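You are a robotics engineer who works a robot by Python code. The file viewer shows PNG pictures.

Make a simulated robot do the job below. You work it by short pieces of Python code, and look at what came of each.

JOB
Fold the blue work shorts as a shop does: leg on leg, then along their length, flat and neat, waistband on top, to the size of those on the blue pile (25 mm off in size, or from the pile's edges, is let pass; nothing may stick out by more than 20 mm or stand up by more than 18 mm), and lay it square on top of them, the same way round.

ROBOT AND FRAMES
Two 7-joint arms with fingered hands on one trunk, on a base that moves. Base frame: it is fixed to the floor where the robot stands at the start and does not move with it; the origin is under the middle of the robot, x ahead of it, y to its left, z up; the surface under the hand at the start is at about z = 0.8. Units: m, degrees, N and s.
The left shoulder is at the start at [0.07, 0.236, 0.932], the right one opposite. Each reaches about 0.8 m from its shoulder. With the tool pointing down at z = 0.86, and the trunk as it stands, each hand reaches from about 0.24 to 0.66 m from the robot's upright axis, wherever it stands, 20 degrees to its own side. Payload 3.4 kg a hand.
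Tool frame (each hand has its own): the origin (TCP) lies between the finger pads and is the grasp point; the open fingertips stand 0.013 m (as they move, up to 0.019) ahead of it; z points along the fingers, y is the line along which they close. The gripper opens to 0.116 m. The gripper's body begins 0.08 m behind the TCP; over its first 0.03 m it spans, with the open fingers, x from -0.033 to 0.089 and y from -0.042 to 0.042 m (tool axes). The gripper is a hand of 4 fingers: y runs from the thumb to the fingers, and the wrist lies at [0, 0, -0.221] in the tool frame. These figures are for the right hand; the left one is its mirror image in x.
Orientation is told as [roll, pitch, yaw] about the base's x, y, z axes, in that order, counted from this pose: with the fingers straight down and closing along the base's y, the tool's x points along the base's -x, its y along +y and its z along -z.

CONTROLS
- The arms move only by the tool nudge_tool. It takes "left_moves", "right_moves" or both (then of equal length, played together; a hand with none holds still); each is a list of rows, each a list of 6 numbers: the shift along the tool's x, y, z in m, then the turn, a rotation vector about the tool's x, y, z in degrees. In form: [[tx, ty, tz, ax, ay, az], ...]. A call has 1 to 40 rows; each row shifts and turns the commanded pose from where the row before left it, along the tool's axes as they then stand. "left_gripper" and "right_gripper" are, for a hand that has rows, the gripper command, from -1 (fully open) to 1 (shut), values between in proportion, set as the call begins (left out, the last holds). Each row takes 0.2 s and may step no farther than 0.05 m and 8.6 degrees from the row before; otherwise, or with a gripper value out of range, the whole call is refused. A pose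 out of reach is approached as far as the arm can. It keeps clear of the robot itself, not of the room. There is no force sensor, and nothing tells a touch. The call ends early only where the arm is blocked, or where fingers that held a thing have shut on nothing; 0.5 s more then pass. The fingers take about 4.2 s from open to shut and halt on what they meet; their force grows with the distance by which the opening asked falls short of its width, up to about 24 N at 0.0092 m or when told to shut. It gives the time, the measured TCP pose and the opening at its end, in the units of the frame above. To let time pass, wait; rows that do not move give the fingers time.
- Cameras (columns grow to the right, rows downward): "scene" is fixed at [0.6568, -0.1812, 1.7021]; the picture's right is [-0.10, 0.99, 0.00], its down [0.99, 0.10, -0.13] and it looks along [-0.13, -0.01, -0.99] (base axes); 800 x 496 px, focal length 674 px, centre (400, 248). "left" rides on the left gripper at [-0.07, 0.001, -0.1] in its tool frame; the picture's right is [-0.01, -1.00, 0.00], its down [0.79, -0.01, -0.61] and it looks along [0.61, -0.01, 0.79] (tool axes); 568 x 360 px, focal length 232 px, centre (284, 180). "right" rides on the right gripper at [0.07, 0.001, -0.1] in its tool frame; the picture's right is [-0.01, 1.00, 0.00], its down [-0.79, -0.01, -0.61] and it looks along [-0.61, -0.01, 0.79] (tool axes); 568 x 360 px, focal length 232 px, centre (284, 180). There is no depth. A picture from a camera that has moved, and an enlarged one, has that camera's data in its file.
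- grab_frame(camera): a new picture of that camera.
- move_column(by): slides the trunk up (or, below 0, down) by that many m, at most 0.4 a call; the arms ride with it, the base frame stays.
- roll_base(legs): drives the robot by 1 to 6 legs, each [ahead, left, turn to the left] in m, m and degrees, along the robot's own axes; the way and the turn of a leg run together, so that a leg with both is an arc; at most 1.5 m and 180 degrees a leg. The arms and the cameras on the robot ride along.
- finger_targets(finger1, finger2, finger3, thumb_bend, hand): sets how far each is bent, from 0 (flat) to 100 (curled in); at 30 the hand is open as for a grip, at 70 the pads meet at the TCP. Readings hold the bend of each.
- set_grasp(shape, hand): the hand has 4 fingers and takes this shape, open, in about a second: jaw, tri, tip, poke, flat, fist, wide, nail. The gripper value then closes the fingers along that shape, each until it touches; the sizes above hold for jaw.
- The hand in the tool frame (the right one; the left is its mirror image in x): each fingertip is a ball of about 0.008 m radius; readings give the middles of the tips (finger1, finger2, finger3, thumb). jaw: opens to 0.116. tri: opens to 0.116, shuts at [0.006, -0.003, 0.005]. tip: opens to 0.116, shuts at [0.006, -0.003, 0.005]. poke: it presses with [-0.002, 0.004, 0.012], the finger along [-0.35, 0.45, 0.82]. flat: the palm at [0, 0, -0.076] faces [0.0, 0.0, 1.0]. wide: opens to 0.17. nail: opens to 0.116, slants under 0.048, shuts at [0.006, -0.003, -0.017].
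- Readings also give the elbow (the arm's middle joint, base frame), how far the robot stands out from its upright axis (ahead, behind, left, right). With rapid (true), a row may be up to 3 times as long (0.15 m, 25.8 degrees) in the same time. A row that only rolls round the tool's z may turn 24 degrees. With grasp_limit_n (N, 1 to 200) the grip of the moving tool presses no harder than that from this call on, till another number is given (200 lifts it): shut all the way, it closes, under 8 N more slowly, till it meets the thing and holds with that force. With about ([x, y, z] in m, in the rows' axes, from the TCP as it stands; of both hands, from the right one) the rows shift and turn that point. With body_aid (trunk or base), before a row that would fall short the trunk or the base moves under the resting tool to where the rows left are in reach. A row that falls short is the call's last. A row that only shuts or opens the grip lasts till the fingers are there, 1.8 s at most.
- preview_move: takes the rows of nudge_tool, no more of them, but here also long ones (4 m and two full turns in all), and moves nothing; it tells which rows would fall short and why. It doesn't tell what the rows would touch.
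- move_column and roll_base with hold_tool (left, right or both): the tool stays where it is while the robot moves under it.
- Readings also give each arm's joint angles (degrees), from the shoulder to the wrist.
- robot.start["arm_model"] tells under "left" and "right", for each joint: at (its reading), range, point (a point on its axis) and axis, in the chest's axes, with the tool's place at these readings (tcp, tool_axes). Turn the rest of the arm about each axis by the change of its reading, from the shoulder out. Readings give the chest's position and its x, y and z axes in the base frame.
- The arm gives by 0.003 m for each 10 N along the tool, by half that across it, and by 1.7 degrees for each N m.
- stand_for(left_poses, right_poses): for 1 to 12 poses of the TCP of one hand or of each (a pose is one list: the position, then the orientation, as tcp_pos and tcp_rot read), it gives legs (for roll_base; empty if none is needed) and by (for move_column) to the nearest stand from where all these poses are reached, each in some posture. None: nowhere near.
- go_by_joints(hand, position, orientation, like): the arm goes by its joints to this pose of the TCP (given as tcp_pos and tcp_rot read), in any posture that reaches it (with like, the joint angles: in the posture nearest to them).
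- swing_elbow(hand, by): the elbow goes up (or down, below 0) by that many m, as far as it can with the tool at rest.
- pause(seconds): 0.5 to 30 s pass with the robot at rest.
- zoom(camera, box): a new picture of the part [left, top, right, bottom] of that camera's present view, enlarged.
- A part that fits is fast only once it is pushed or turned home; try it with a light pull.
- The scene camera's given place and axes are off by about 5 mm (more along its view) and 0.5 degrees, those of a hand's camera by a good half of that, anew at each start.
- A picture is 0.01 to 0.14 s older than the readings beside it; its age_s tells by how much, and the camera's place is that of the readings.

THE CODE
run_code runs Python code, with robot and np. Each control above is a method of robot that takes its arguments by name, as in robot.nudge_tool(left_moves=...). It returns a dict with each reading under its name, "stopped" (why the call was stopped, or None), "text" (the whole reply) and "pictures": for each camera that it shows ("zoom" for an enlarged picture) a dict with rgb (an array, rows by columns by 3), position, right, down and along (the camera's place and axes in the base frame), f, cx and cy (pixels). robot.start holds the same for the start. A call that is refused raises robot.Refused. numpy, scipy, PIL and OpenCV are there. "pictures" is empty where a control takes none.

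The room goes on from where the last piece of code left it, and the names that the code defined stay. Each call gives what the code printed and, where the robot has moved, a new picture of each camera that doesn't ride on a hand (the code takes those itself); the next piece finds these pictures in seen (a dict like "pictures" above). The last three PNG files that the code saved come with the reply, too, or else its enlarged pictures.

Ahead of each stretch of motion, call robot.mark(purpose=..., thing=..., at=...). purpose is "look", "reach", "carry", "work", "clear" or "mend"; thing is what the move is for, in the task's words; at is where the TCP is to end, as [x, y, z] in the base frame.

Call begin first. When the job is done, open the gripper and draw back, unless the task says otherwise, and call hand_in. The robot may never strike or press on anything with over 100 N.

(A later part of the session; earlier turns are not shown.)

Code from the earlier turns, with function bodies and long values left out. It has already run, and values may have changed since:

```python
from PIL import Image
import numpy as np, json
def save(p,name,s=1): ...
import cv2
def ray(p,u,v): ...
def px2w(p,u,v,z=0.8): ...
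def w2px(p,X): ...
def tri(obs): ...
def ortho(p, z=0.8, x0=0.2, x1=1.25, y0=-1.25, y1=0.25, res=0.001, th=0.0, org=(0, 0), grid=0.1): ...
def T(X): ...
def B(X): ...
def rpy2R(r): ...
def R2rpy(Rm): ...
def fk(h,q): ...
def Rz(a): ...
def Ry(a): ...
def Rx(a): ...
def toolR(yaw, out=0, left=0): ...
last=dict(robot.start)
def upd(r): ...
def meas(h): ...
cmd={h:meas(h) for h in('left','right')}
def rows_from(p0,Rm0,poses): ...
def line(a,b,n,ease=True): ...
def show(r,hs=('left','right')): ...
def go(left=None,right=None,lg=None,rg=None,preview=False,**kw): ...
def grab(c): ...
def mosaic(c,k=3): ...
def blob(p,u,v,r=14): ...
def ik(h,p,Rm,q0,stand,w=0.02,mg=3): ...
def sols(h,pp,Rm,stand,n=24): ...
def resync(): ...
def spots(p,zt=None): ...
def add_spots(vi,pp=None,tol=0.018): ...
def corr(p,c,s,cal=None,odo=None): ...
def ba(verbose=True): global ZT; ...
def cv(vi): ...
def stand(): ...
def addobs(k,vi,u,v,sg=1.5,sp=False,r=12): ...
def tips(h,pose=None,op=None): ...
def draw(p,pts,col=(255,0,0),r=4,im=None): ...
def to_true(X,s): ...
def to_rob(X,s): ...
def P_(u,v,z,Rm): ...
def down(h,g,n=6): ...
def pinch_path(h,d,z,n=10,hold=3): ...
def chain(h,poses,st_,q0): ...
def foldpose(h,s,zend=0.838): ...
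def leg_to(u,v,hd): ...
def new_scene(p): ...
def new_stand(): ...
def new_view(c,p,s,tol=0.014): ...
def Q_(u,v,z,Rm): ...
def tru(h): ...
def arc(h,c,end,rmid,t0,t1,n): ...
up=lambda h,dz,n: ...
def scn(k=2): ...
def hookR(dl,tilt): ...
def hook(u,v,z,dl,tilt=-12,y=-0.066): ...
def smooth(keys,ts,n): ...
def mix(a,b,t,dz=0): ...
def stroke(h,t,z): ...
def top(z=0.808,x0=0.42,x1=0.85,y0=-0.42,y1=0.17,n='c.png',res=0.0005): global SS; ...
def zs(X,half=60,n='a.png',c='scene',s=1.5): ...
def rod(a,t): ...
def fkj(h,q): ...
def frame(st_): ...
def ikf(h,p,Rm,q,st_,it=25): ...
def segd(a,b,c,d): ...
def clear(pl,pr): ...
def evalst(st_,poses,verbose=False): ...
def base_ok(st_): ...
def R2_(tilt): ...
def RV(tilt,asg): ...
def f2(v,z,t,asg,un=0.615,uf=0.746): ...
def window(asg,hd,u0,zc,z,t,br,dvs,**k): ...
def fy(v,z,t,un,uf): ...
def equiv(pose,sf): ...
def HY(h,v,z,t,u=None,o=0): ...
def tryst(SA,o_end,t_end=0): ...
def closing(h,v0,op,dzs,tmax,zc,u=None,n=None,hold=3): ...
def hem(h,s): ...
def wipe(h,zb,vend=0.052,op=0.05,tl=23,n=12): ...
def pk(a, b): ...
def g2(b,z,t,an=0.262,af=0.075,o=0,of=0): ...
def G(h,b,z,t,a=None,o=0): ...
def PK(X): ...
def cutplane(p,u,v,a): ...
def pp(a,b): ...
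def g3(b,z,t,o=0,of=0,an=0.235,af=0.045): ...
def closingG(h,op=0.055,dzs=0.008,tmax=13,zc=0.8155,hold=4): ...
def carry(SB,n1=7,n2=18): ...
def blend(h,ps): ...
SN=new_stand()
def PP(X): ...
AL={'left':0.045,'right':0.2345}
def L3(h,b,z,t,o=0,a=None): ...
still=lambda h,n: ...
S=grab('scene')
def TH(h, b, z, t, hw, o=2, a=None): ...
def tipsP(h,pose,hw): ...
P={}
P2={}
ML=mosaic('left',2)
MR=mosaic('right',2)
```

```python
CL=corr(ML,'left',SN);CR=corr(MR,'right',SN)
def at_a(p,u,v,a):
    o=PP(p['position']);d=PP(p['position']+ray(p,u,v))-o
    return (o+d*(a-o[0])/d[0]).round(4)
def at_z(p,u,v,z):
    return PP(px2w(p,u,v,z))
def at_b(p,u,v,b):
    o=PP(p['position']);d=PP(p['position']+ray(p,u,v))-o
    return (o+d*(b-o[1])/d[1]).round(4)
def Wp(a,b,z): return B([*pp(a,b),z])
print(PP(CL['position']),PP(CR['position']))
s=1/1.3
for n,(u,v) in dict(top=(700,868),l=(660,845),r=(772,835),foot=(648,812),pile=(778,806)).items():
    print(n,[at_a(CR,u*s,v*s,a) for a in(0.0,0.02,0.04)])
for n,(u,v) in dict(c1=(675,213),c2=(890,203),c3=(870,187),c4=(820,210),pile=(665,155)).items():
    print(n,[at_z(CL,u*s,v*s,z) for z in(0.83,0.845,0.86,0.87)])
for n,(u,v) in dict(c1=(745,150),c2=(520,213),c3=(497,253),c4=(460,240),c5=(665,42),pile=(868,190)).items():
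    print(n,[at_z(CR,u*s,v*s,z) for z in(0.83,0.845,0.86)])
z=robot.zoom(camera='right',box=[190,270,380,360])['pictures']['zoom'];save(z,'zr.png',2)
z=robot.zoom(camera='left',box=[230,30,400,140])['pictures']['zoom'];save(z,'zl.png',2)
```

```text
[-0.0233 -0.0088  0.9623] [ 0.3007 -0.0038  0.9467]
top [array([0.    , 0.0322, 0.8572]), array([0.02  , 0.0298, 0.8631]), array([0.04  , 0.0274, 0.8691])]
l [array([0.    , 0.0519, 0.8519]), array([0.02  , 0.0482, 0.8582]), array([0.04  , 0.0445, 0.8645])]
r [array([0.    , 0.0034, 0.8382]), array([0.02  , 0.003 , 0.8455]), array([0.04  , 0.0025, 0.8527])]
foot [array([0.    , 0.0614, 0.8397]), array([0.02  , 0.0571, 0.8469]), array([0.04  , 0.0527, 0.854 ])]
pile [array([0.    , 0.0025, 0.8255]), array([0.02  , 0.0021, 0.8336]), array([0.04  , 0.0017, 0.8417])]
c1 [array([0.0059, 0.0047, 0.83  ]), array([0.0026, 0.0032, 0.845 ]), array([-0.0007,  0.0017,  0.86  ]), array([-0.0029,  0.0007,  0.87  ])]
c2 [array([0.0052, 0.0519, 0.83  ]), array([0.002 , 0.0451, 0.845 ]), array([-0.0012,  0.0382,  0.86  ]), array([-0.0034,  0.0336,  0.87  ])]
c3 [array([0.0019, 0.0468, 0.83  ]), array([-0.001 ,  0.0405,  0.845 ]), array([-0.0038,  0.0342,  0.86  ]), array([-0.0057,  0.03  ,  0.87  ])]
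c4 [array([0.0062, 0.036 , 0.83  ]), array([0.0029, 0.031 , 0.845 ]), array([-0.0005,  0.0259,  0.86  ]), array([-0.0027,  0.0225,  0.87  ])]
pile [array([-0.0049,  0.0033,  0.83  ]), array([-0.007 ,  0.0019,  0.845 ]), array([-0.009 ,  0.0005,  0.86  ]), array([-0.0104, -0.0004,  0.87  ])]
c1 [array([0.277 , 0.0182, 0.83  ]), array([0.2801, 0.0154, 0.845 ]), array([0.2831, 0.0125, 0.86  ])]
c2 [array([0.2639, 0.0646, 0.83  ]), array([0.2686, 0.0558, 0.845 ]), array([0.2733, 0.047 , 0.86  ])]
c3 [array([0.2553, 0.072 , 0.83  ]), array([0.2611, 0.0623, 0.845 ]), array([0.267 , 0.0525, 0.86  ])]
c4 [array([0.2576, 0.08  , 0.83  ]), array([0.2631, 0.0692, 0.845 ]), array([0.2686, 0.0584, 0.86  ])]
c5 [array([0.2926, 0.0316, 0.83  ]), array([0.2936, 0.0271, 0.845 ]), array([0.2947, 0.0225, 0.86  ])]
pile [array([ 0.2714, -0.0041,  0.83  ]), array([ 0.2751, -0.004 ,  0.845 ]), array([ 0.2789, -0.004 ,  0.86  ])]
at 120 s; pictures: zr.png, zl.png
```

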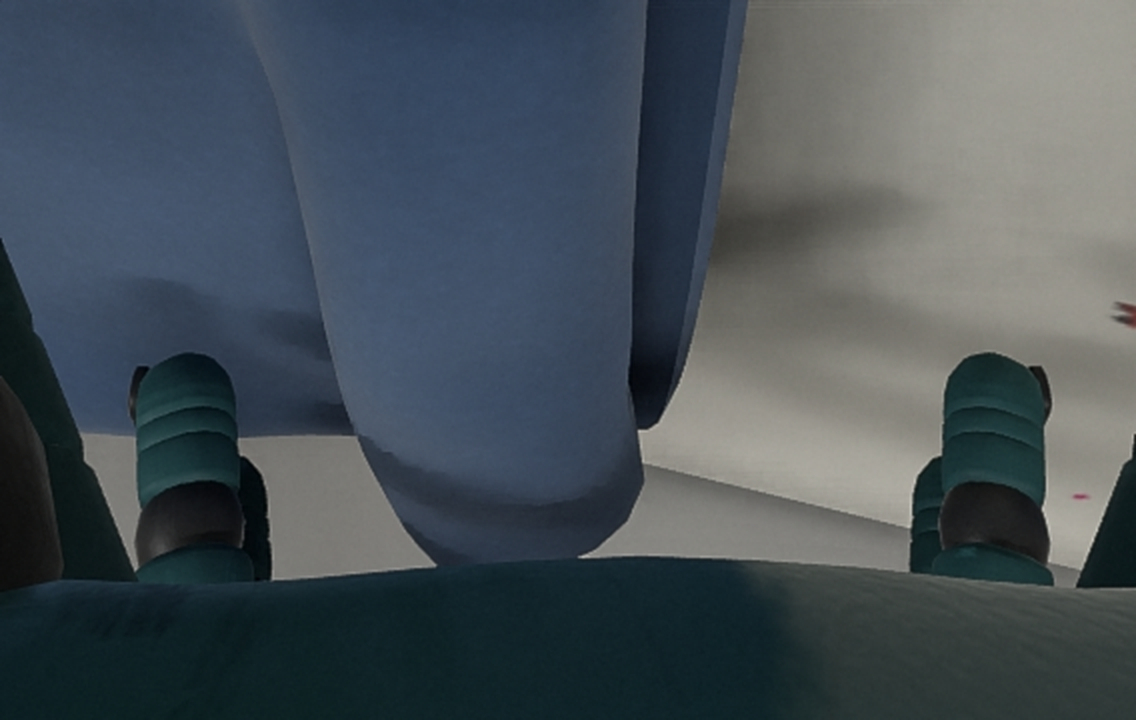

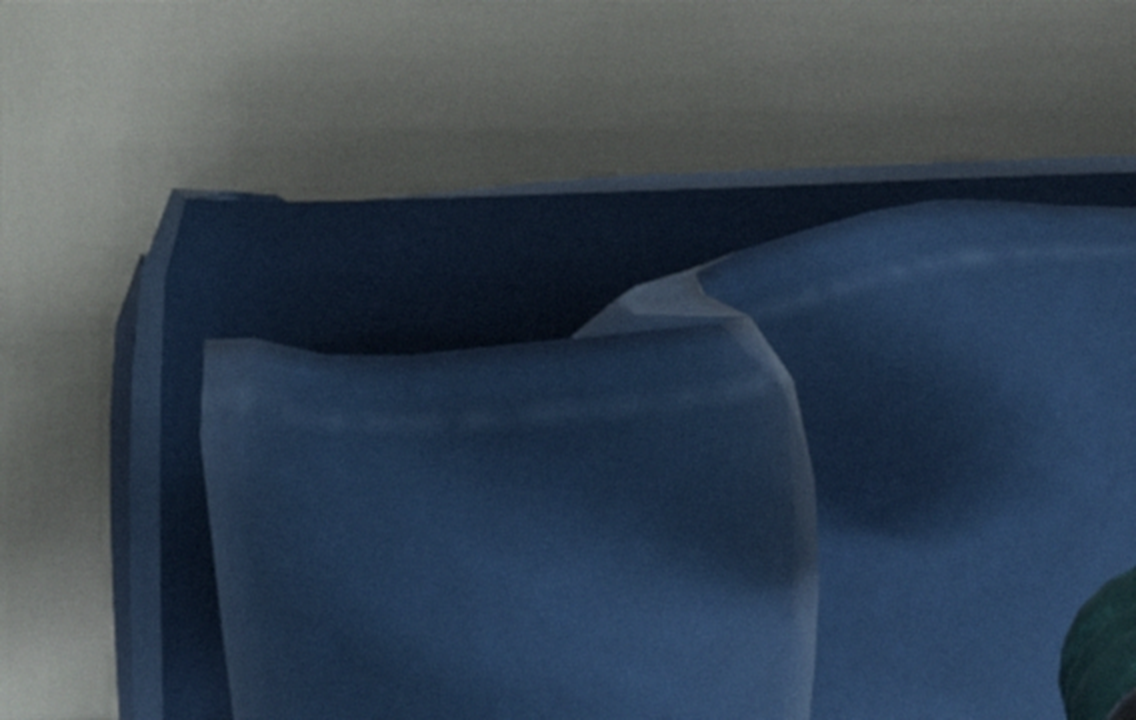

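```python
for h,a,bs in(('left',0.037,(0.050,0.032,0.020,0.016)),('right',0.2345,(0.055,0.038,0.027,0.024))):
    k=[cmd[h],TH(h,bs[0],0.878,-7,0.066,a=(a+AL[h])/2),TH(h,bs[1],0.868,-4,0.066,a=a),TH(h,bs[2],0.850,-3,0.066,a=a),TH(h,bs[3],0.8395,-3,0.066,a=a)]
    P[h]=smooth(k,[0,0.5,0.9,1.4,2.0],10)
r=go(left=P['left'],right=P['right'],preview=True)
if 'every row is in reach' in r['text']:
    robot.mark(purpose='work',thing='fold of the blue work shorts',at=[float(x) for x in P['right'][-1][0]])
    r=go(left=P['left'],right=P['right'])
    ML=mosaic('left',2);MR=mosaic('right',2)
    save(ML,'l.png',1.3);save(MR,'r.png',1.3)
    for h in('left','right'):
        print(h,PP(to_true(meas(h)[0],SN)),[PP(to_true(t,SN)) for t in tips(h)],last[h+'_opening'])
```

```text
every row is in reach
left fingertips at the last pose, as now bent (base frame): [[0.898, -0.549, 0.834], [0.86, -0.543, 0.832], [0.84, -0.674, 0.839], [0.877, -0.679, 0.841]]
right fingertips at the last pose, as now bent (base frame): [[0.664, -0.522, 0.832], [0.702, -0.527, 0.833], [0.681, -0.658, 0.84], [0.645, -0.652, 0.84]]
t 122.3 stopped None
left T [ 0.9896 -0.384   0.8458] err mm [-1.1  0.6  4.8] rot err [-1.4 -0.1 -0.3] open 0.1152 bend [30.0, 30.0, 27.0, 30.0] q [94.2, 49.1, -101.1, 87.7, -86.8, 77.3, -26.0] elbow [ 0.8008 -0.124   1.107 ]
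right T [ 0.794  -0.4095  0.8452] err mm [-0.6  0.5  4.2] rot err [-1.2 -0.2  0.1] open 0.1152 bend [30.0, 30.0, 27.0, 29.0] q [95.9, -16.1, -101.0, 75.6, 94.9, -82.1, -25.3] elbow [ 0.652 -0.664  1.118]
base T [ 0.3982 -0.4275] -20.799999999999997 chest [0.2835, -0.5067, 1.0977] [0.0007, 0.0002, 1.0]
left [ 0.0381 -0.0508  0.8458] [array([ 0.0186, -0.116 ,  0.8373]), array([ 0.056 , -0.1172,  0.8347]), array([0.0584, 0.0184, 0.8476]), array([0.02  , 0.017 , 0.8473])] 0.1152
right [ 0.2351 -0.0427  0.8452] [array([ 0.2536, -0.109 ,  0.8345]), array([ 0.2158, -0.1082,  0.8364]), array([0.216 , 0.0261, 0.8479]), array([0.2533, 0.0263, 0.8461])] 0.1152
at 122 s; pictures: scene, l.png, r.png
```

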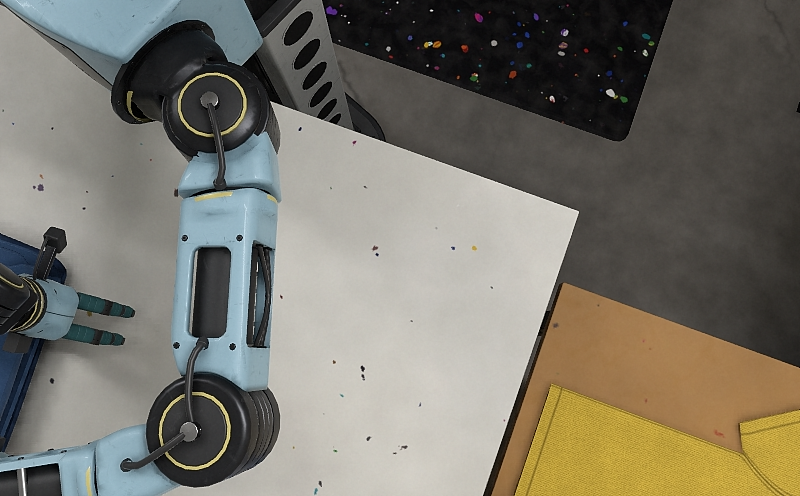

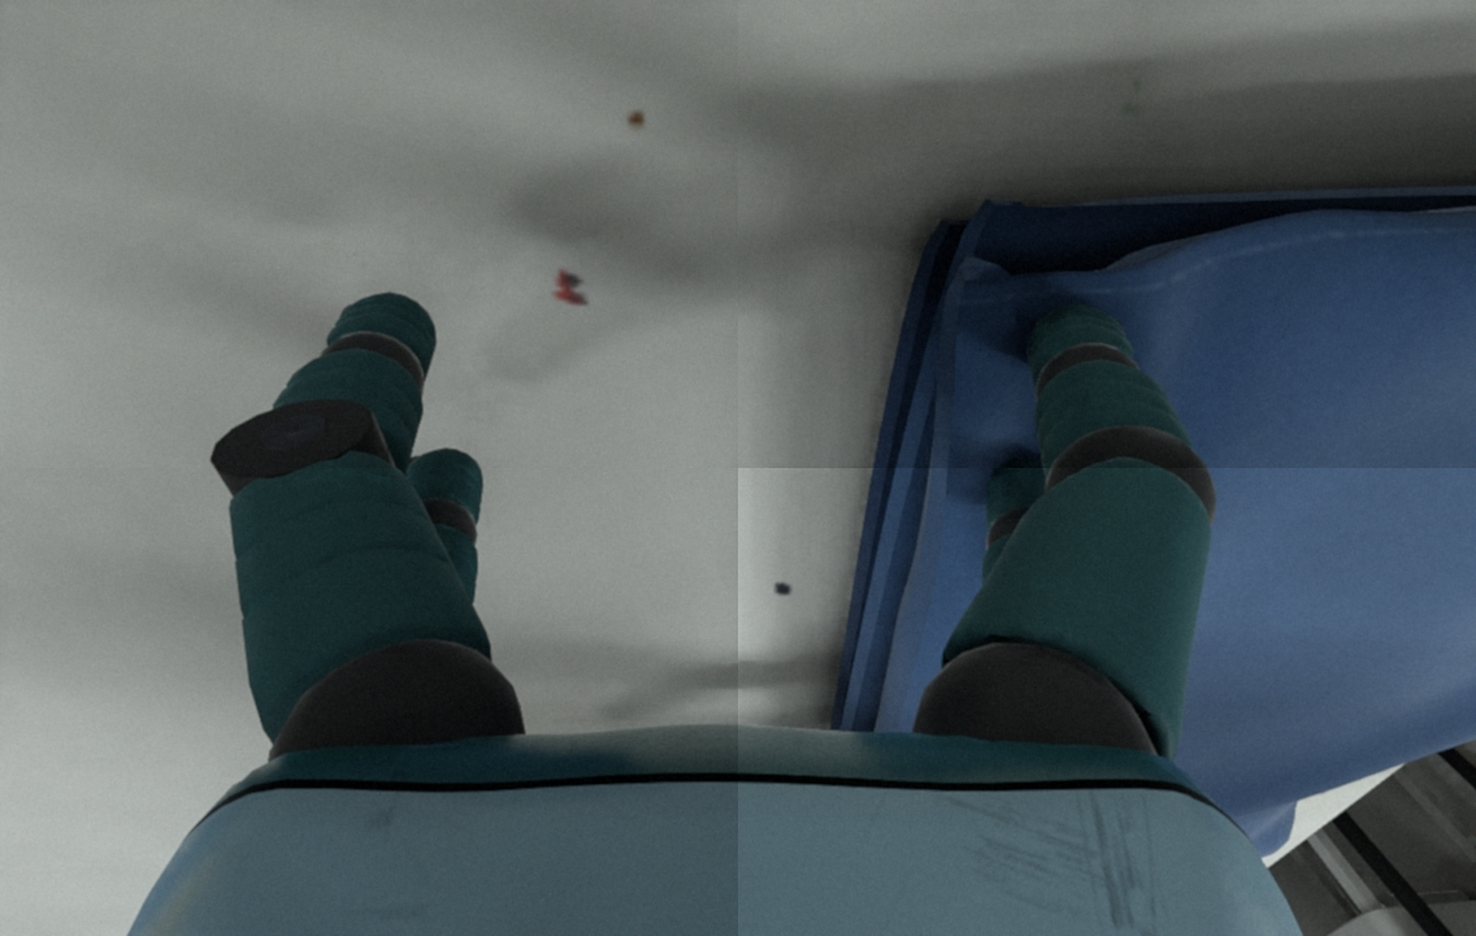

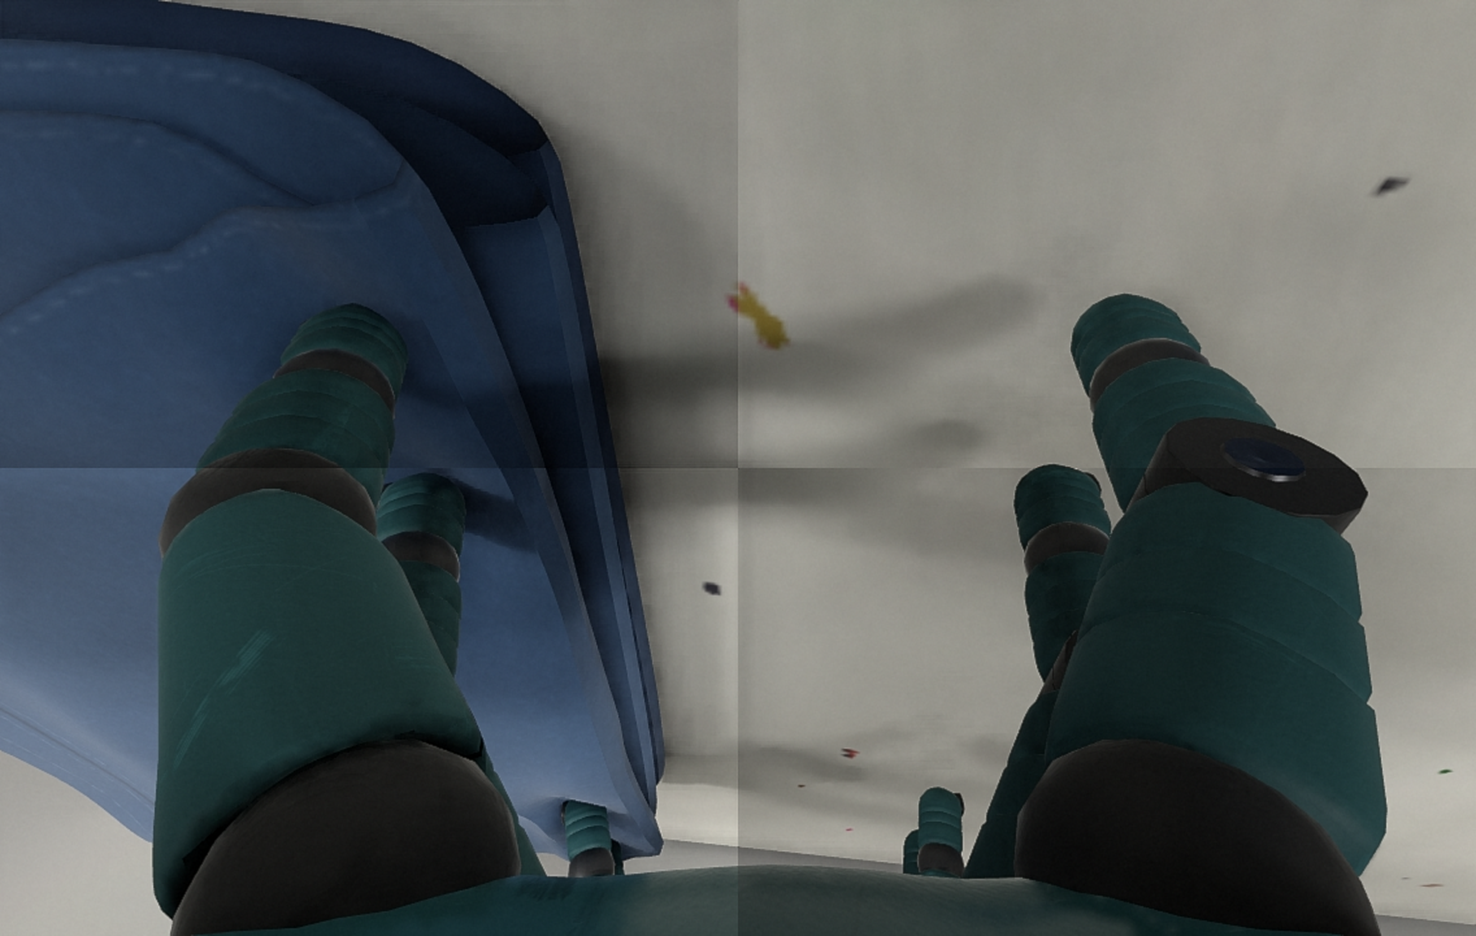

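```python
k=[cmd['left'],L3('left',-0.048,0.875,-3,2,a=0.037),L3('left',0.0,0.935,-4,1,a=0.033),L3('left',0.12,0.965,-6,0,a=0.027)]
P['left']=smooth(k,[0,0.5,1.1,2.0],10)
k=[cmd['right'],L3('right',-0.04,0.875,-3,2),L3('right',0.005,0.935,-4,1,a=0.24),L3('right',0.12,0.965,-6,0,a=0.25)]
P['right']=smooth(k,[0,0.5,1.1,2.0],10)
r=go(left=P['left'],right=P['right'],preview=True)
if 'every row is in reach' in r['text']:
    robot.mark(purpose='reach',thing='waistband of the blue work shorts',at=[float(x) for x in P['left'][-1][0]])
    r=go(left=P['left'],right=P['right'])
    ML=mosaic('left',3);MR=mosaic('right',3)
    save(ML,'l.png');save(MR,'r.png')
    CL=corr(ML,'left',SN);CR=corr(MR,'right',SN)
    print(PP(CL['position']),PP(CR['position']))
```

```text
every row is in reach
left fingertips at the last pose, as now bent (base frame): [[0.881, -0.719, 0.954], [0.843, -0.713, 0.954], [0.822, -0.846, 0.97], [0.859, -0.851, 0.969]]
right fingertips at the last pose, as now bent (base frame): [[0.623, -0.679, 0.953], [0.661, -0.685, 0.953], [0.64, -0.818, 0.97], [0.603, -0.812, 0.969]]
t 125.1 stopped None
left T [ 1.0157 -0.5519  0.9656] err mm [0.  1.3 0.6] rot err [0.1 0.1 0.1] open 0.1152 bend [30.0, 30.0, 30.0, 30.0] q [101.3, 10.1, -95.0, 41.8, -77.2, 91.2, -32.0] elbow [ 0.805  -0.3063  1.15  ]
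right T [ 0.7932 -0.5716  0.9653] err mm [-0.3  1.3  0.3] rot err [ 0.1 -0.1  0.2] open 0.1156 bend [30.0, 30.0, 30.0, 28.0] q [106.6, 13.4, -92.1, 94.1, 102.6, -95.3, -35.9] elbow [ 0.6087 -0.7964  1.176 ]
base T [ 0.3982 -0.4275] -20.799999999999997 chest [0.286, -0.5084, 1.0984] [0.0032, -0.0013, 1.0]
[-0.0455  0.109   1.0676] [0.3144 0.1113 1.056 ]
at 125 s; pictures: scene, l.png, r.png
```

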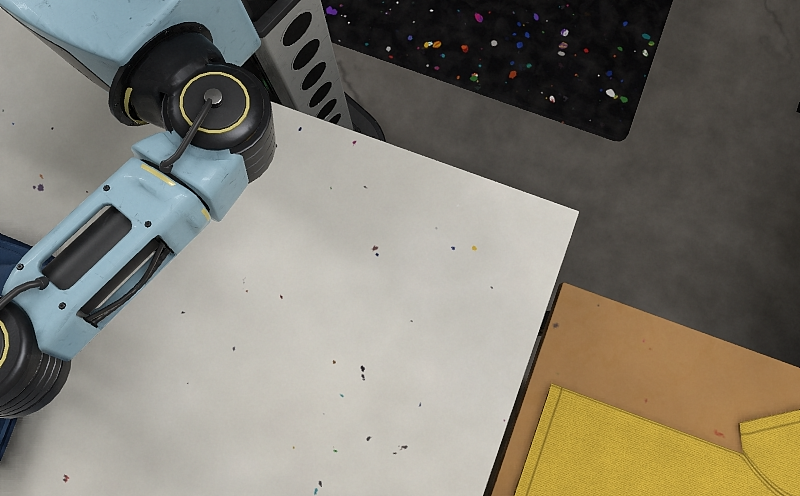

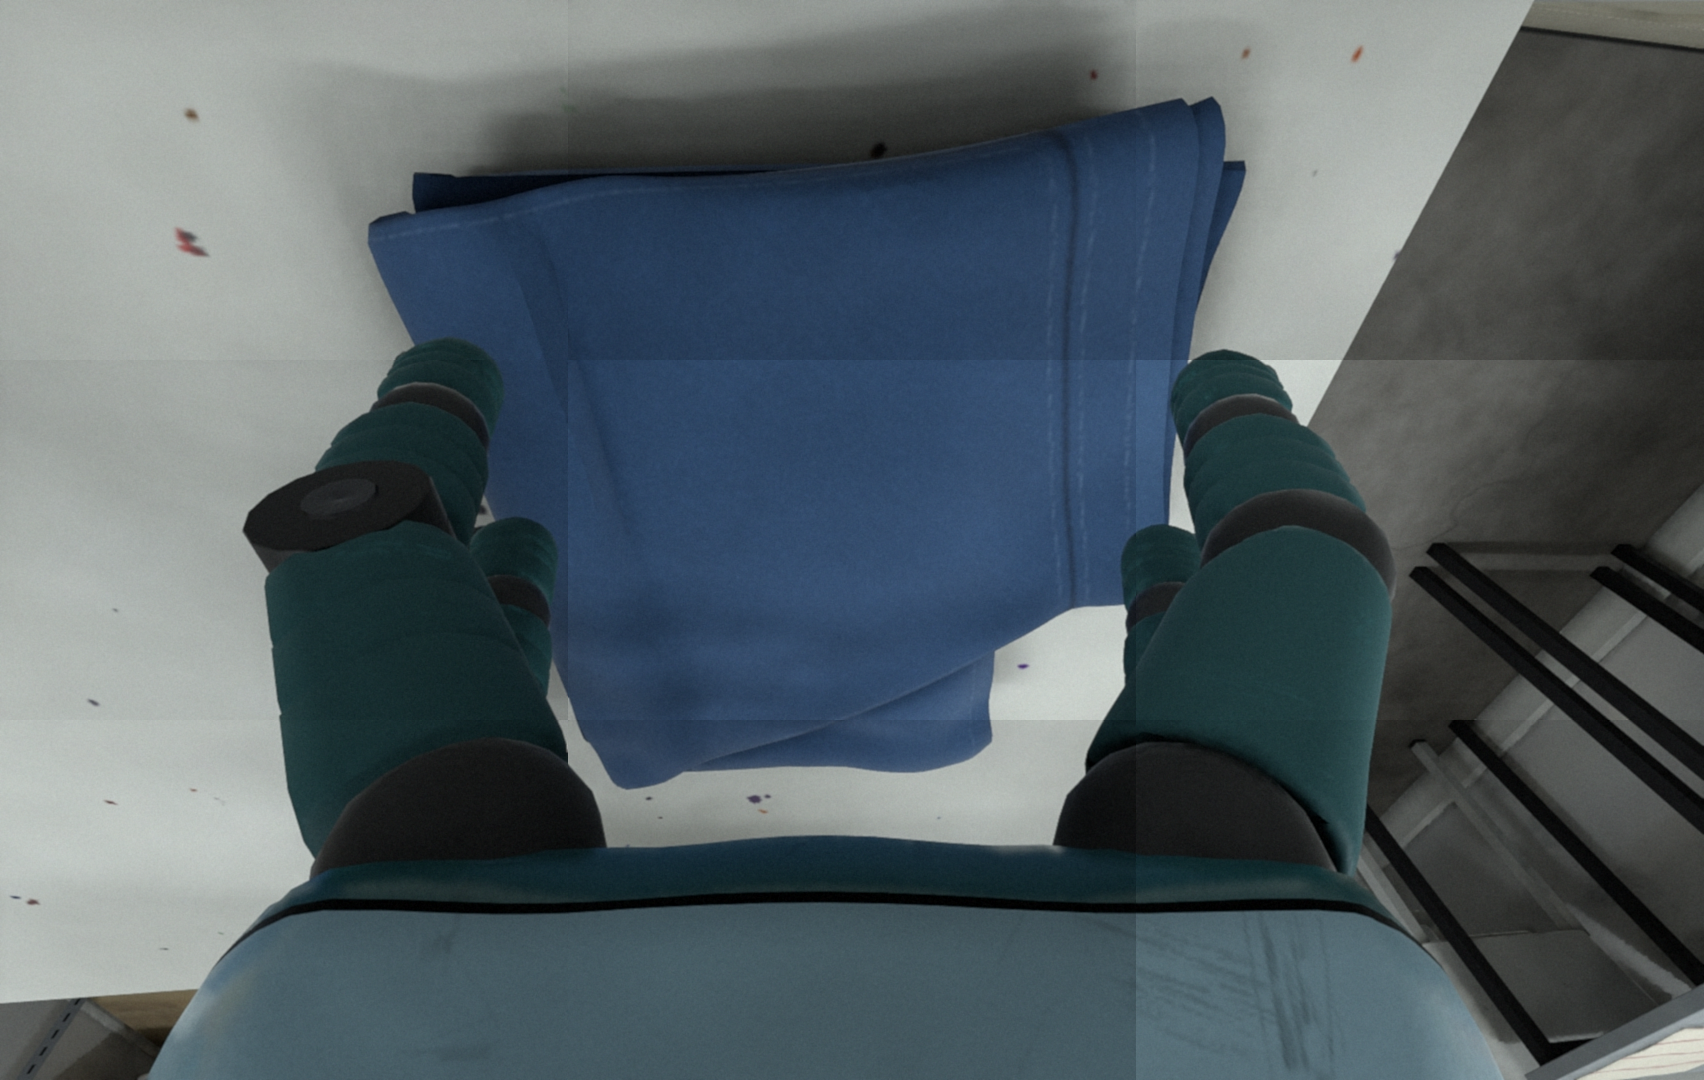

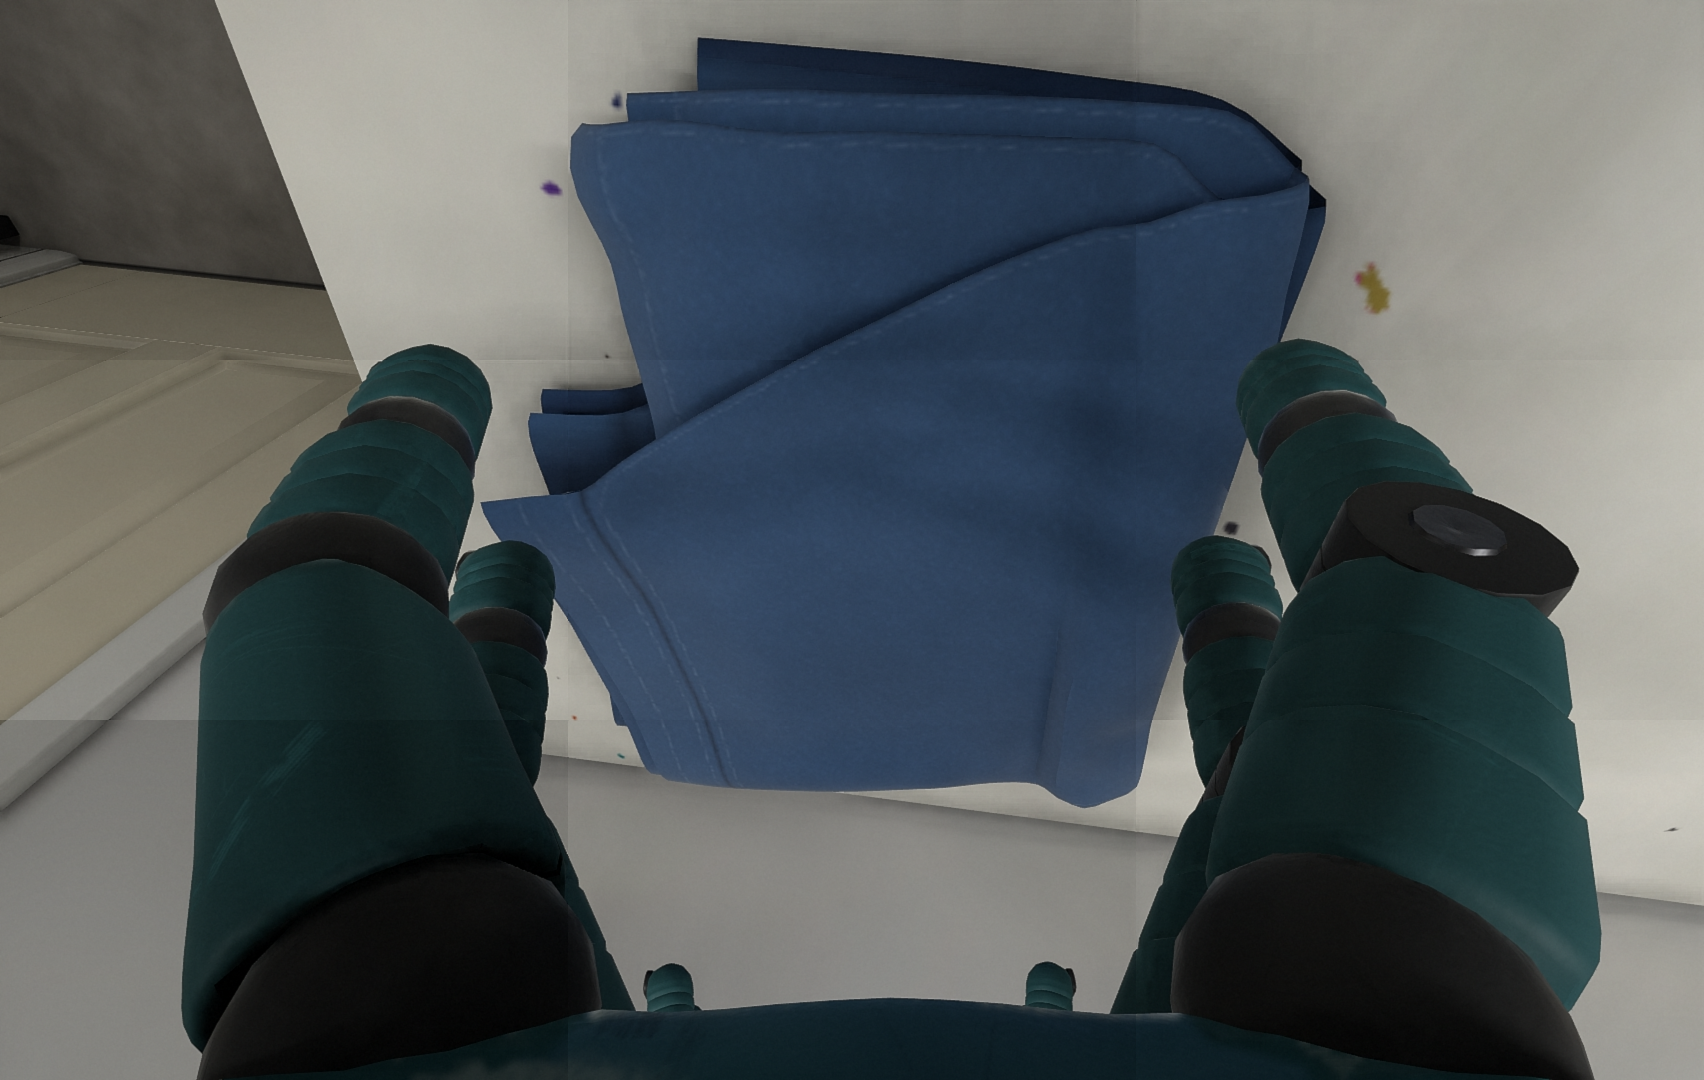

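```python
VA=(CL,CR)
pts=dict(fold_near=((625,788),(1308,180)),fold_far=((368,228),(1137,788)),loop=((440,208),(1087,807)),seam_near=((1075,607),(582,491)),seam_far=((1063,127),(730,787)),wb_far_top=((1182,99),(662,776)),wb_far_low=((1213,97),(648,770)),pile_far=((1245,162),(617,724)),hem=((991,740),(575,128)),spot=((1023,666),(551,188)),spot2=((481,511),(1231,527)))
for n,(l,r_) in pts.items():
    X,e=tri([(CL,*l),(CR,*r_)]);print(n,PP(X),e)
def orthoP(p,z,a0=-0.06,a1=0.34,b0=-0.05,b1=0.32,res=0.0004,grid=0.025):
    A,Bb=np.meshgrid(np.arange(a0,a1,res),np.arange(b0,b1,res),indexing='ij')
    O=Wp(0,0,z);ea=Wp(1,0,z)-O;eb=Wp(0,1,z)-O
    W=O+A[...,None]*ea+Bb[...,None]*eb
    uv=w2px(p,W);uv[(W-p['position'])@p['along']<=0.01]=-10
    im=cv2.remap(p['rgb'],(uv[...,0]-0.5).astype(np.float32),(uv[...,1]-0.5).astype(np.float32),cv2.INTER_CUBIC)
    im=(255*(im/255.)**0.7).astype(np.uint8)
    ov=im.copy()
    for g in np.arange(np.ceil(a0/grid)*grid,a1,grid):
        r=int(round((g-a0)/res));cv2.line(ov,(0,r),(im.shape[1],r),(255,255,0),1)
        for q in(im,ov):cv2.putText(q,'%.3f'%g,(2,r-2),0,0.4,(255,0,0),1)
    for g in np.arange(np.ceil(b0/grid)*grid,b1,grid):
        c=int(round((g-b0)/res));cv2.line(ov,(c,0),(c,im.shape[0]),(255,255,0),1)
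        for q in(im,ov):cv2.putText(q,'%.3f'%g,(c+2,12),0,0.4,(255,0,0),1)
    return cv2.addWeighted(im,0.8,ov,0.2,0)
Image.fromarray(np.hstack([orthoP(CL,0.84),orthoP(CR,0.84)])).save('o.png')
```

```text
fold_near [0.2799 0.0167 0.8472] [array([-3.1,  1.4]), array([-7.3, -0.4])]
fold_far [ 0.0073 -0.0076  0.8409] [array([-4.9,  0.7]), array([-2.5, -1.2])]
loop [0.0004 0.017  0.8493] [array([-6.2,  0.7]), array([-3.1, -1.3])]
seam_near [0.1697 0.2365 0.8457] [array([-2.4, -0.7]), array([-3. ,  0.6])]
seam_far [-0.0187  0.1968  0.8433] [array([9.2, 0.7]), array([ 4.8, -1.1])]
wb_far_top [-0.025   0.2366  0.8353] [array([14.4,  1.3]), array([ 7.3, -2.3])]
wb_far_low [-0.0254  0.2467  0.8324] [array([10.9,  0.9]), array([ 5.5, -1.9])]
pile_far [-0.006   0.2688  0.819 ] [array([0.5, 0.1]), array([ 0.3, -0.1])]
hem [0.2873 0.2177 0.8289] [array([-2.9, -0.8]), array([-6. ,  0.3])]
spot [0.2649 0.2446 0.7957] [array([-0.1, -0. ]), array([-0.1,  0. ])]
spot2 [ 0.1362 -0.027   0.7965] [array([-0.9,  0.3]), array([-1. , -0.3])]
at 125 s; pictures: o.png
```

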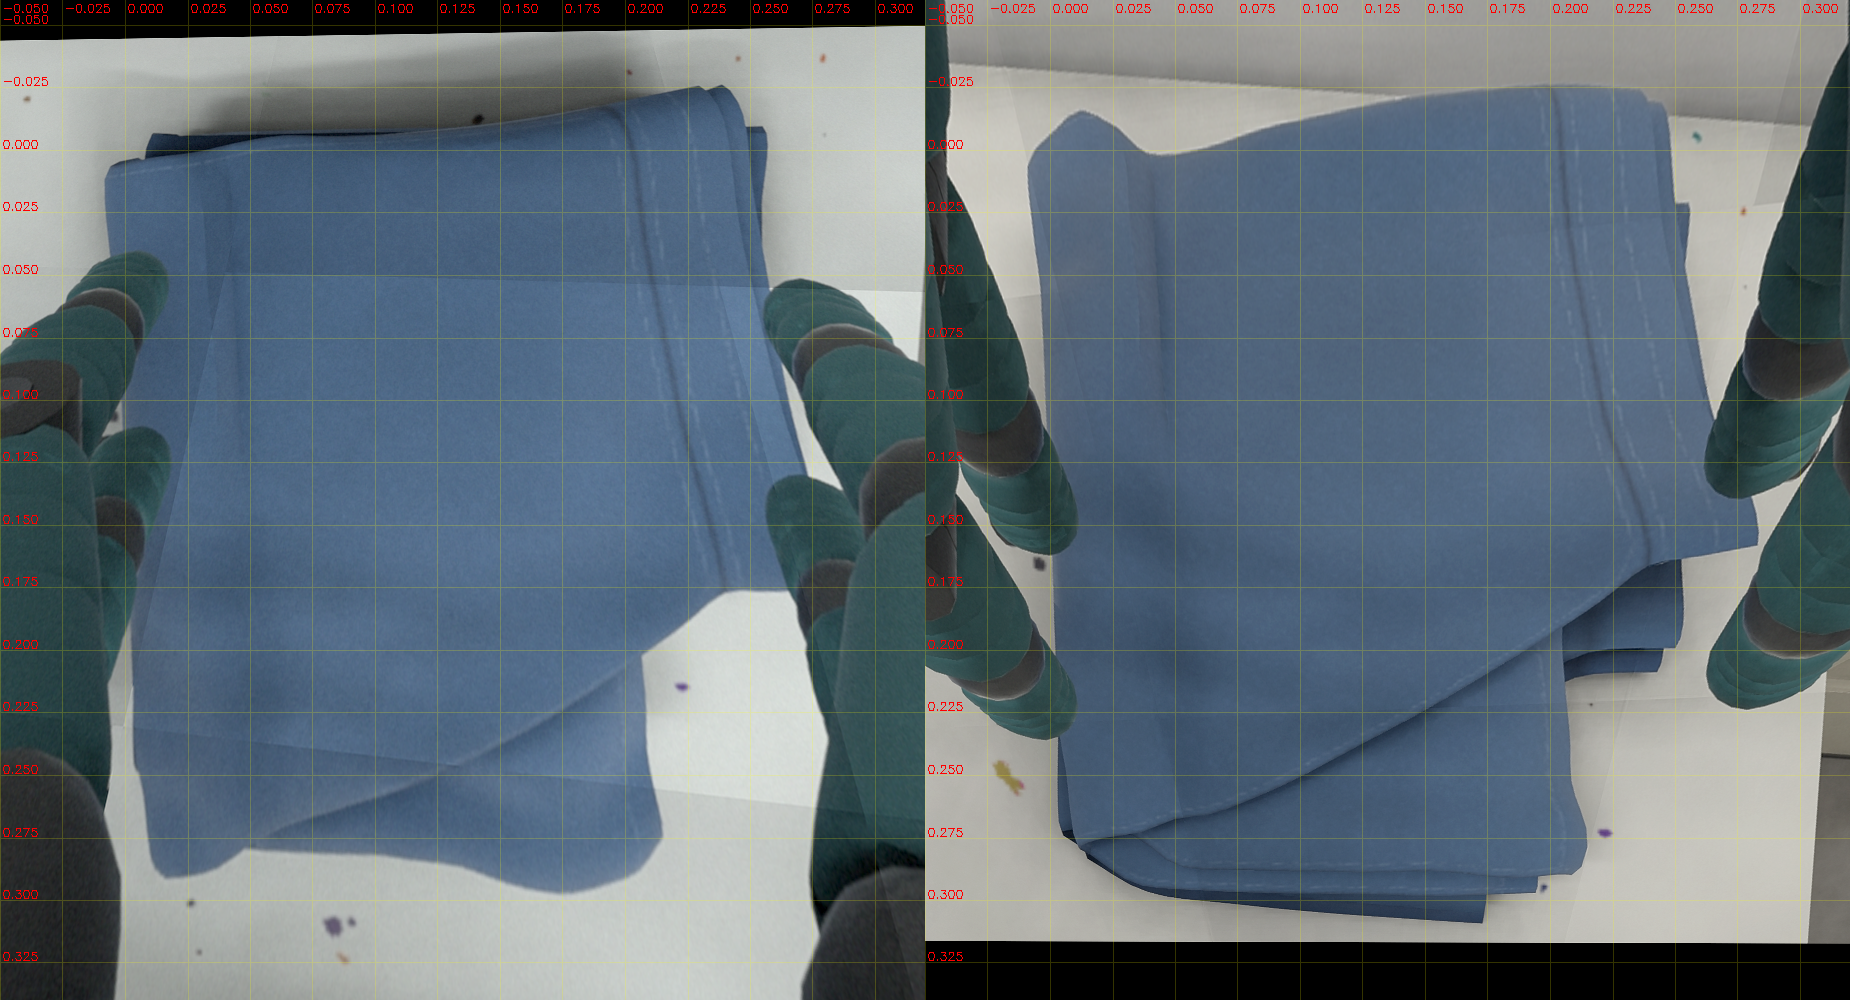

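```python
print(last["left joints allow a turn about the tool's z of"],last["right joints allow a turn about the tool's z of"])
for h in('left','right'):
    print([j['range'] for j in robot.start['arm_model'][h]['joints']] if 'joints' in robot.start['arm_model'][h] else robot.start['arm_model'][h])
# dense height by plane sweep on high-passed texture
def orth_raw(p,z,a0=-0.04,a1=0.32,b0=-0.03,b1=0.30,res=0.0005):
    A,Bb=np.meshgrid(np.arange(a0,a1,res),np.arange(b0,b1,res),indexing='ij')
    O=Wp(0,0,z);ea=Wp(1,0,z)-O;eb=Wp(0,1,z)-O
    W=O+A[...,None]*ea+Bb[...,None]*eb
    uv=w2px(p,W)
    g=np.log(p['rgb'].astype(np.float32).mean(2)+5)
    return cv2.remap(g,(uv[...,0]-0.5).astype(np.float32),(uv[...,1]-0.5).astype(np.float32),cv2.INTER_LINEAR)
def sweep(p1,p2,zs,s1=2,s2=8,w=20):
    sc=[]
    for z in zs:
        I=[orth_raw(p,z) for p in(p1,p2)]
        I=[np.clip(cv2.GaussianBlur(i,(0,0),s1)-cv2.GaussianBlur(i,(0,0),s2),-0.03,0.03) for i in I]
        G=lambda x:cv2.GaussianBlur(x,(0,0),w)
        sc.append(G(I[0]*I[1])/np.sqrt(G(I[0]**2)*G(I[1]**2)+1e-12))
    sc=np.array(sc);return zs[sc.argmax(0)],sc.max(0)
zs=np.arange(0.815,0.87,0.001)
H,C=sweep(CL,CR,zs)
np.set_printoptions(linewidth=200)
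bs=np.arange(0.01,0.28,0.02)
print('      ',' '.join('%7.2f'%b for b in bs))
for a in np.arange(0.0,0.30,0.02):
    print('%5.2f '%a,' '.join('%4.0f/%2.0f'%(H[int((a+0.04)/0.0005),int((b+0.03)/0.0005)]*1000,C[int((a+0.04)/0.0005),int((b+0.03)/0.0005)]*99) for b in bs))
z=robot.zoom(camera='right',box=[140,100,290,195])['pictures']['zoom'];save(z,'zr.png',2)
z=robot.zoom(camera='left',box=[320,20,440,96])['pictures']['zoom'];save(z,'zl.png',2)
```

```text
[140.0, -200.0] [240.0, -130.0]
{'at': [159.39, -3.67, -132.08, 54.78, -14.11, 107.49, -47.73], 'range': [[-66.0, 170.0], [-23.0, 147.0], [-147.0, 147.0], [2.0, 144.0], [-164.0, 164.0], [-115.0, 115.0], [-172.0, 172.0]], 'point': [[np.float64(0.06998374), np.float64(0.17040104), np.float64(-0.00133558)], [np.float64(0.06998243), np.float64(0.23730117), np.float64(-0.0013486)], [np.float64(0.09888834), np.float64(0.23200107), np.float64(0.07527145)], [np.float64(0.18363328999999998), np.float64(0.19847747000000002), np.float64(0.24613021)], [np.float64(0.24987999), np.float64(0.14690272), np.float64(0.30269946)], [np.float64(0.39462889), np.float64(0.01441705), np.float64(0.36653566)], [np.float64(0.39540955), np.float64(0.01448842), np.float64(0.3116215)]], 'axis': [[np.float64(1.703e-05), np.float64(-1.00000169), np.float64(-1.2999999999998568e-07)], [np.float64(-0.9359558800000001), np.float64(-4.160999999999996e-05), np.float64(0.3519871)], [np.float64(-0.35126307000000007), np.float64(0.06402031), np.float64(-0.93408359)], [np.float64(0.70974368), np.float64(0.66877638), np.float64(-0.22104475)], [np.float64(-0.70141703), np.float64(0.64201548), np.float64(-0.30959933)], [np.float64(0.6724790500000001), np.float64(0.73997556), np.float64(0.010952990000000001)], [np.float64(-0.01440249), np.float64(-0.00179948), np.float64(0.99985964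)]], 'slides': [False, False, False, False, False, False, False], 'tcp': [np.float64(0.39782924999999997), np.float64(0.01480474), np.float64(0.14517801)], 'tool_axes': [[np.float64(-0.99986029), np.float64(-6.425e-05), np.float64(-0.01440262)], [np.float64(-9.344000000000001e-05), np.float64(0.99999935), np.float64(0.00180126)], [np.float64(0.01440249), np.float64(0.00179948), np.float64(-0.99985964)]], 'fixed': 1}
{'at': [-1.63, 141.59, 23.87, 80.27, 141.42, -110.05, -77.39], 'range': [[-66.0, 170.0], [-23.0, 147.0], [-147.0, 147.0], [2.0, 144.0], [-164.0, 164.0], [-115.0, 115.0], [-172.0, 172.0]], 'point': [[np.float64(0.06998898), np.float64(-0.16799948), np.float64(-0.00137554)], [np.float64(0.06999029), np.float64(-0.23489961), np.float64(-0.0013625199999999999)], [np.float64(0.07183383), np.float64(-0.28588333), np.float64(0.06295177)], [np.float64(0.10258634999999999), np.float64(-0.3957873), np.float64(0.2193175)], [np.float64(0.18721942), np.float64(-0.39466088), np.float64(0.27481431)], [np.float64(0.37538974999999997), np.float64(-0.35185903), np.float64(0.34791021000000005)], [np.float64(0.3761691), np.float64(-0.35198753000000005), np.float64(0.2928958)]], 'axis': [[np.float64(1.703e-05), np.float64(-1.00000169), np.float64(-1.2999999999998568e-07)], [np.float64(-0.9995982700000001), np.float64(-2.0019999999999998e-05), np.float64(0.028497150000000002)], [np.float64(0.02237312), np.float64(-0.6213195899999999), np.float64(0.78325667)], [np.float64(-0.38834887), np.float64(0.71655458), np.float64(0.57946144)], [np.float64(0.91170521), np.float64(0.20752406999999998), np.float64(0.35445209)], [np.float64(0.22019458), np.float64(-0.97541157), np.float64(0.00474778)], [np.float64(0.013101310000000001), np.float64(-0.00190039), np.float64(-0.9999474100000001)]],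 'slides': [False, False, False, False, False, False, False], 'tcp': [np.float64(0.37829014), np.float64(-0.35227134000000004), np.float64(0.12655545)], 'tool_axes': [[np.float64(-0.9999432500000001), np.float64(-0.00186594), np.float64(-0.013103779999999999)], [np.float64(-0.00194304), np.float64(1.00000429), np.float64(-0.00197478)], [np.float64(0.013101310000000001), np.float64(-0.00190039), np.float64(-0.9999474100000001)]], 'fixed': 1}
          0.01    0.03    0.05    0.07    0.09    0.11    0.13    0.15    0.17    0.19    0.21    0.23    0.25    0.27
 0.00   845/47  857/49  855/43  853/65  852/66  852/41  841/24  855/33  843/37  844/46  843/56  839/35  869/16  820/57
 0.02   844/54  844/37  844/46  855/26  864/17  864/14  816/16  865/27  867/24  845/71  842/87  840/57  835/45  827/70
 0.04   853/34  853/35  840/47  862/35  845/44  845/28  870/22  870/18  823/17  842/47  841/82  840/59  835/75  832/66
 0.06   832/28  855/27  840/59  844/37  844/53  844/38  844/35  823/19  816/23  842/32  840/79  840/49  833/19  825/16
 0.08   832/20  818/49  845/81  845/69  844/64  844/62  844/55  845/50  846/59  843/41  840/89  839/72  826/15  824/16
 0.10   817/22  833/32  846/77  845/72  844/68  844/64  844/53  845/59  846/57  841/35  840/87  840/84  815/18  862/19
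 0.12   857/19  858/25  846/64  845/71  844/69  844/60  844/60  845/54  845/53  844/47  841/79  842/79  842/29  832/24
 0.14   853/44  857/29  846/31  845/67  844/65  844/65  844/65  845/62  845/64  845/51  844/67  845/75  865/33  861/28
 0.16   867/28  856/43  846/42  845/62  844/69  844/67  844/61  845/67  845/67  845/49  851/27  843/24  866/31  866/22
 0.18   855/39  855/64  818/40  845/66  844/72  844/69  844/62  845/59  845/42  818/13  854/44  840/49  839/24  829/21
 0.20   861/52  868/52  849/49  845/58  845/62  845/70  845/56  849/36  849/70  849/31  831/15  840/28  820/42  821/29
 0.22   816/22  823/27  847/51  847/71  848/59  859/32  849/33  849/75  849/63  849/32  832/65  828/48  822/39  818/49
 0.24   832/13  817/12  821/40  847/46  847/44  848/42  848/41  849/52  849/25  840/45  833/86  833/74  822/52  835/21
 0.26   829/10  859/ 9  854/30  844/46  868/34  847/23  866/27  844/30  846/19  841/45  836/74  831/64  815/31  829/ 4
 0.28   844/29  855/28  845/38  846/36  852/37  869/30  849/27  850/26  850/26  839/47  837/69  836/58  824/18  829/20
at 125 s; pictures: zr.png, zl.png
```

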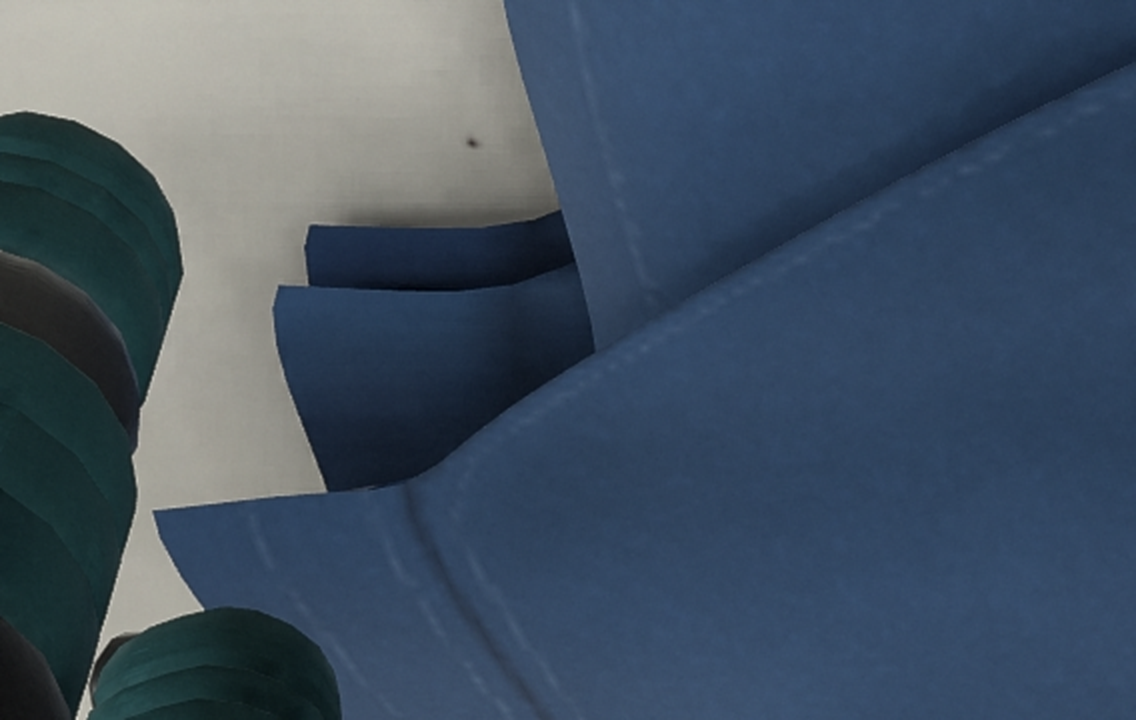

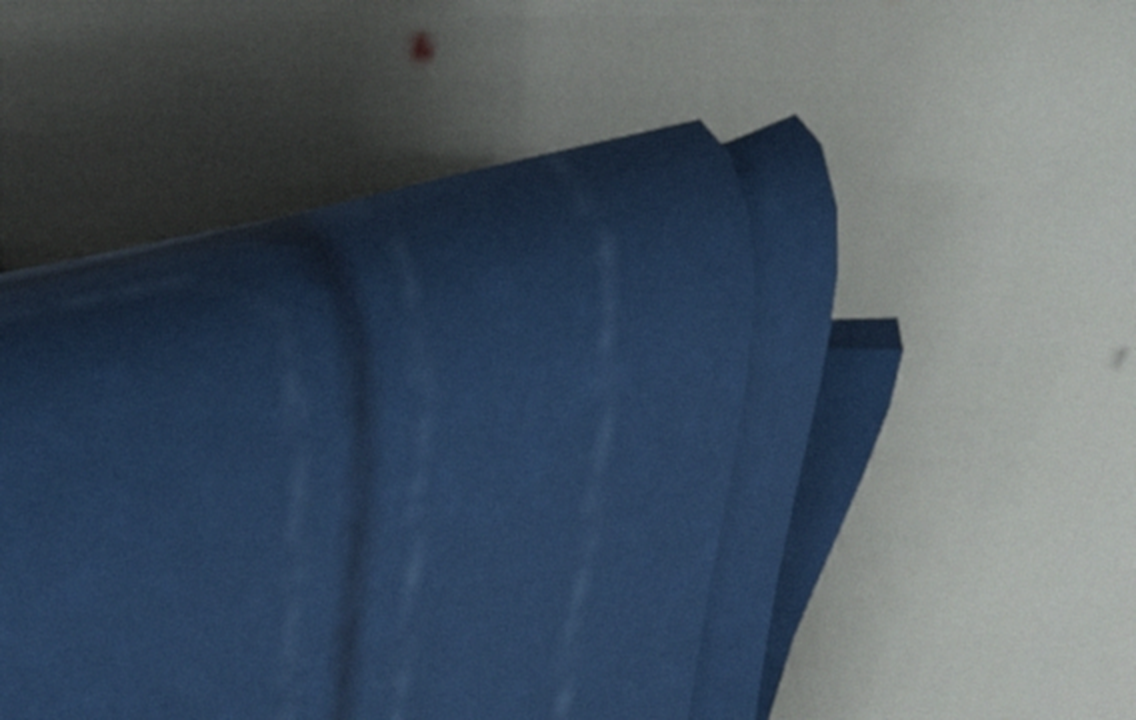

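```python
GL=L3('left',0.160,0.8513,1.5,0,a=0.036);GR=L3('right',0.098,0.8530,0,0,a=0.222)
k=[cmd['left'],L3('left',0.153,0.90,0,0,a=0.034),L3('left',0.160,0.864,1.5,0,a=0.036),GL]
P['left']=smooth(k,[0,0.7,1.3,2.0],10)
k=[cmd['right'],L3('right',0.102,0.90,-1,0,a=0.227),L3('right',0.098,0.866,0,0,a=0.222),GR]
P['right']=smooth(k,[0,0.7,1.3,2.0],10)
def twist(pose,deg,c=(0.135,0.072),dz=0):
    C0=Q_(*pp(*c),0.84,np.eye(3))[0];Q=Rz(-deg)
    return (C0+Q@(pose[0]-C0)+[0,0,dz],Q@pose[1])
r=go(left=P['left']+[twist(GL,d) for d in(2,4,6)],right=P['right']+[twist(GR,d) for d in(2,4,6)],preview=True)
print(PP(to_true(twist(GL,5.5)[0],SN)),PP(to_true(twist(GR,5.5)[0],SN)))
if 'every row is in reach' in r['text']:
    robot.mark(purpose='reach',thing='folded blue work shorts on the pile',at=[float(x) for x in GL[0]])
    r=go(left=P['left'],right=P['right'])
    ML=mosaic('left',2);MR=mosaic('right',2)
    save(ML,'l.png',1.3);save(MR,'r.png',1.3)
    for h in('left','right'):
        print(h,PP(to_true(meas(h)[0],SN)),[PP(to_true(t,SN)) for t in tips(h)],last[h+'_opening'])
```

```text
left hand would fall short: row 3, 4, 6 (row 3: the arm is stretched; short by 0.004 m and 0.0 degrees; no clear posture reaches the last pose from here; it does with the base 0.1 m ahead and 0.0 to the left; it does with the tool turned by [-13.0, -8.0, 0.0] degrees about the base axes; with body_aid the robot looks for a place from which the rows are in reach)
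left fingertips at the last pose, as now bent (base frame): [[0.861, -0.768, 0.849], [0.824, -0.758, 0.848], [0.79, -0.886, 0.845], [0.826, -0.895, 0.845]]
right fingertips at the last pose, as now bent (base frame): [[0.661, -0.651, 0.848], [0.698, -0.661, 0.848], [0.663, -0.788, 0.848], [0.627, -0.778, 0.848]]
[0.0449 0.1691 0.8513] [0.2241 0.0895 0.853 ]
at 125 s; pictures: scene
```

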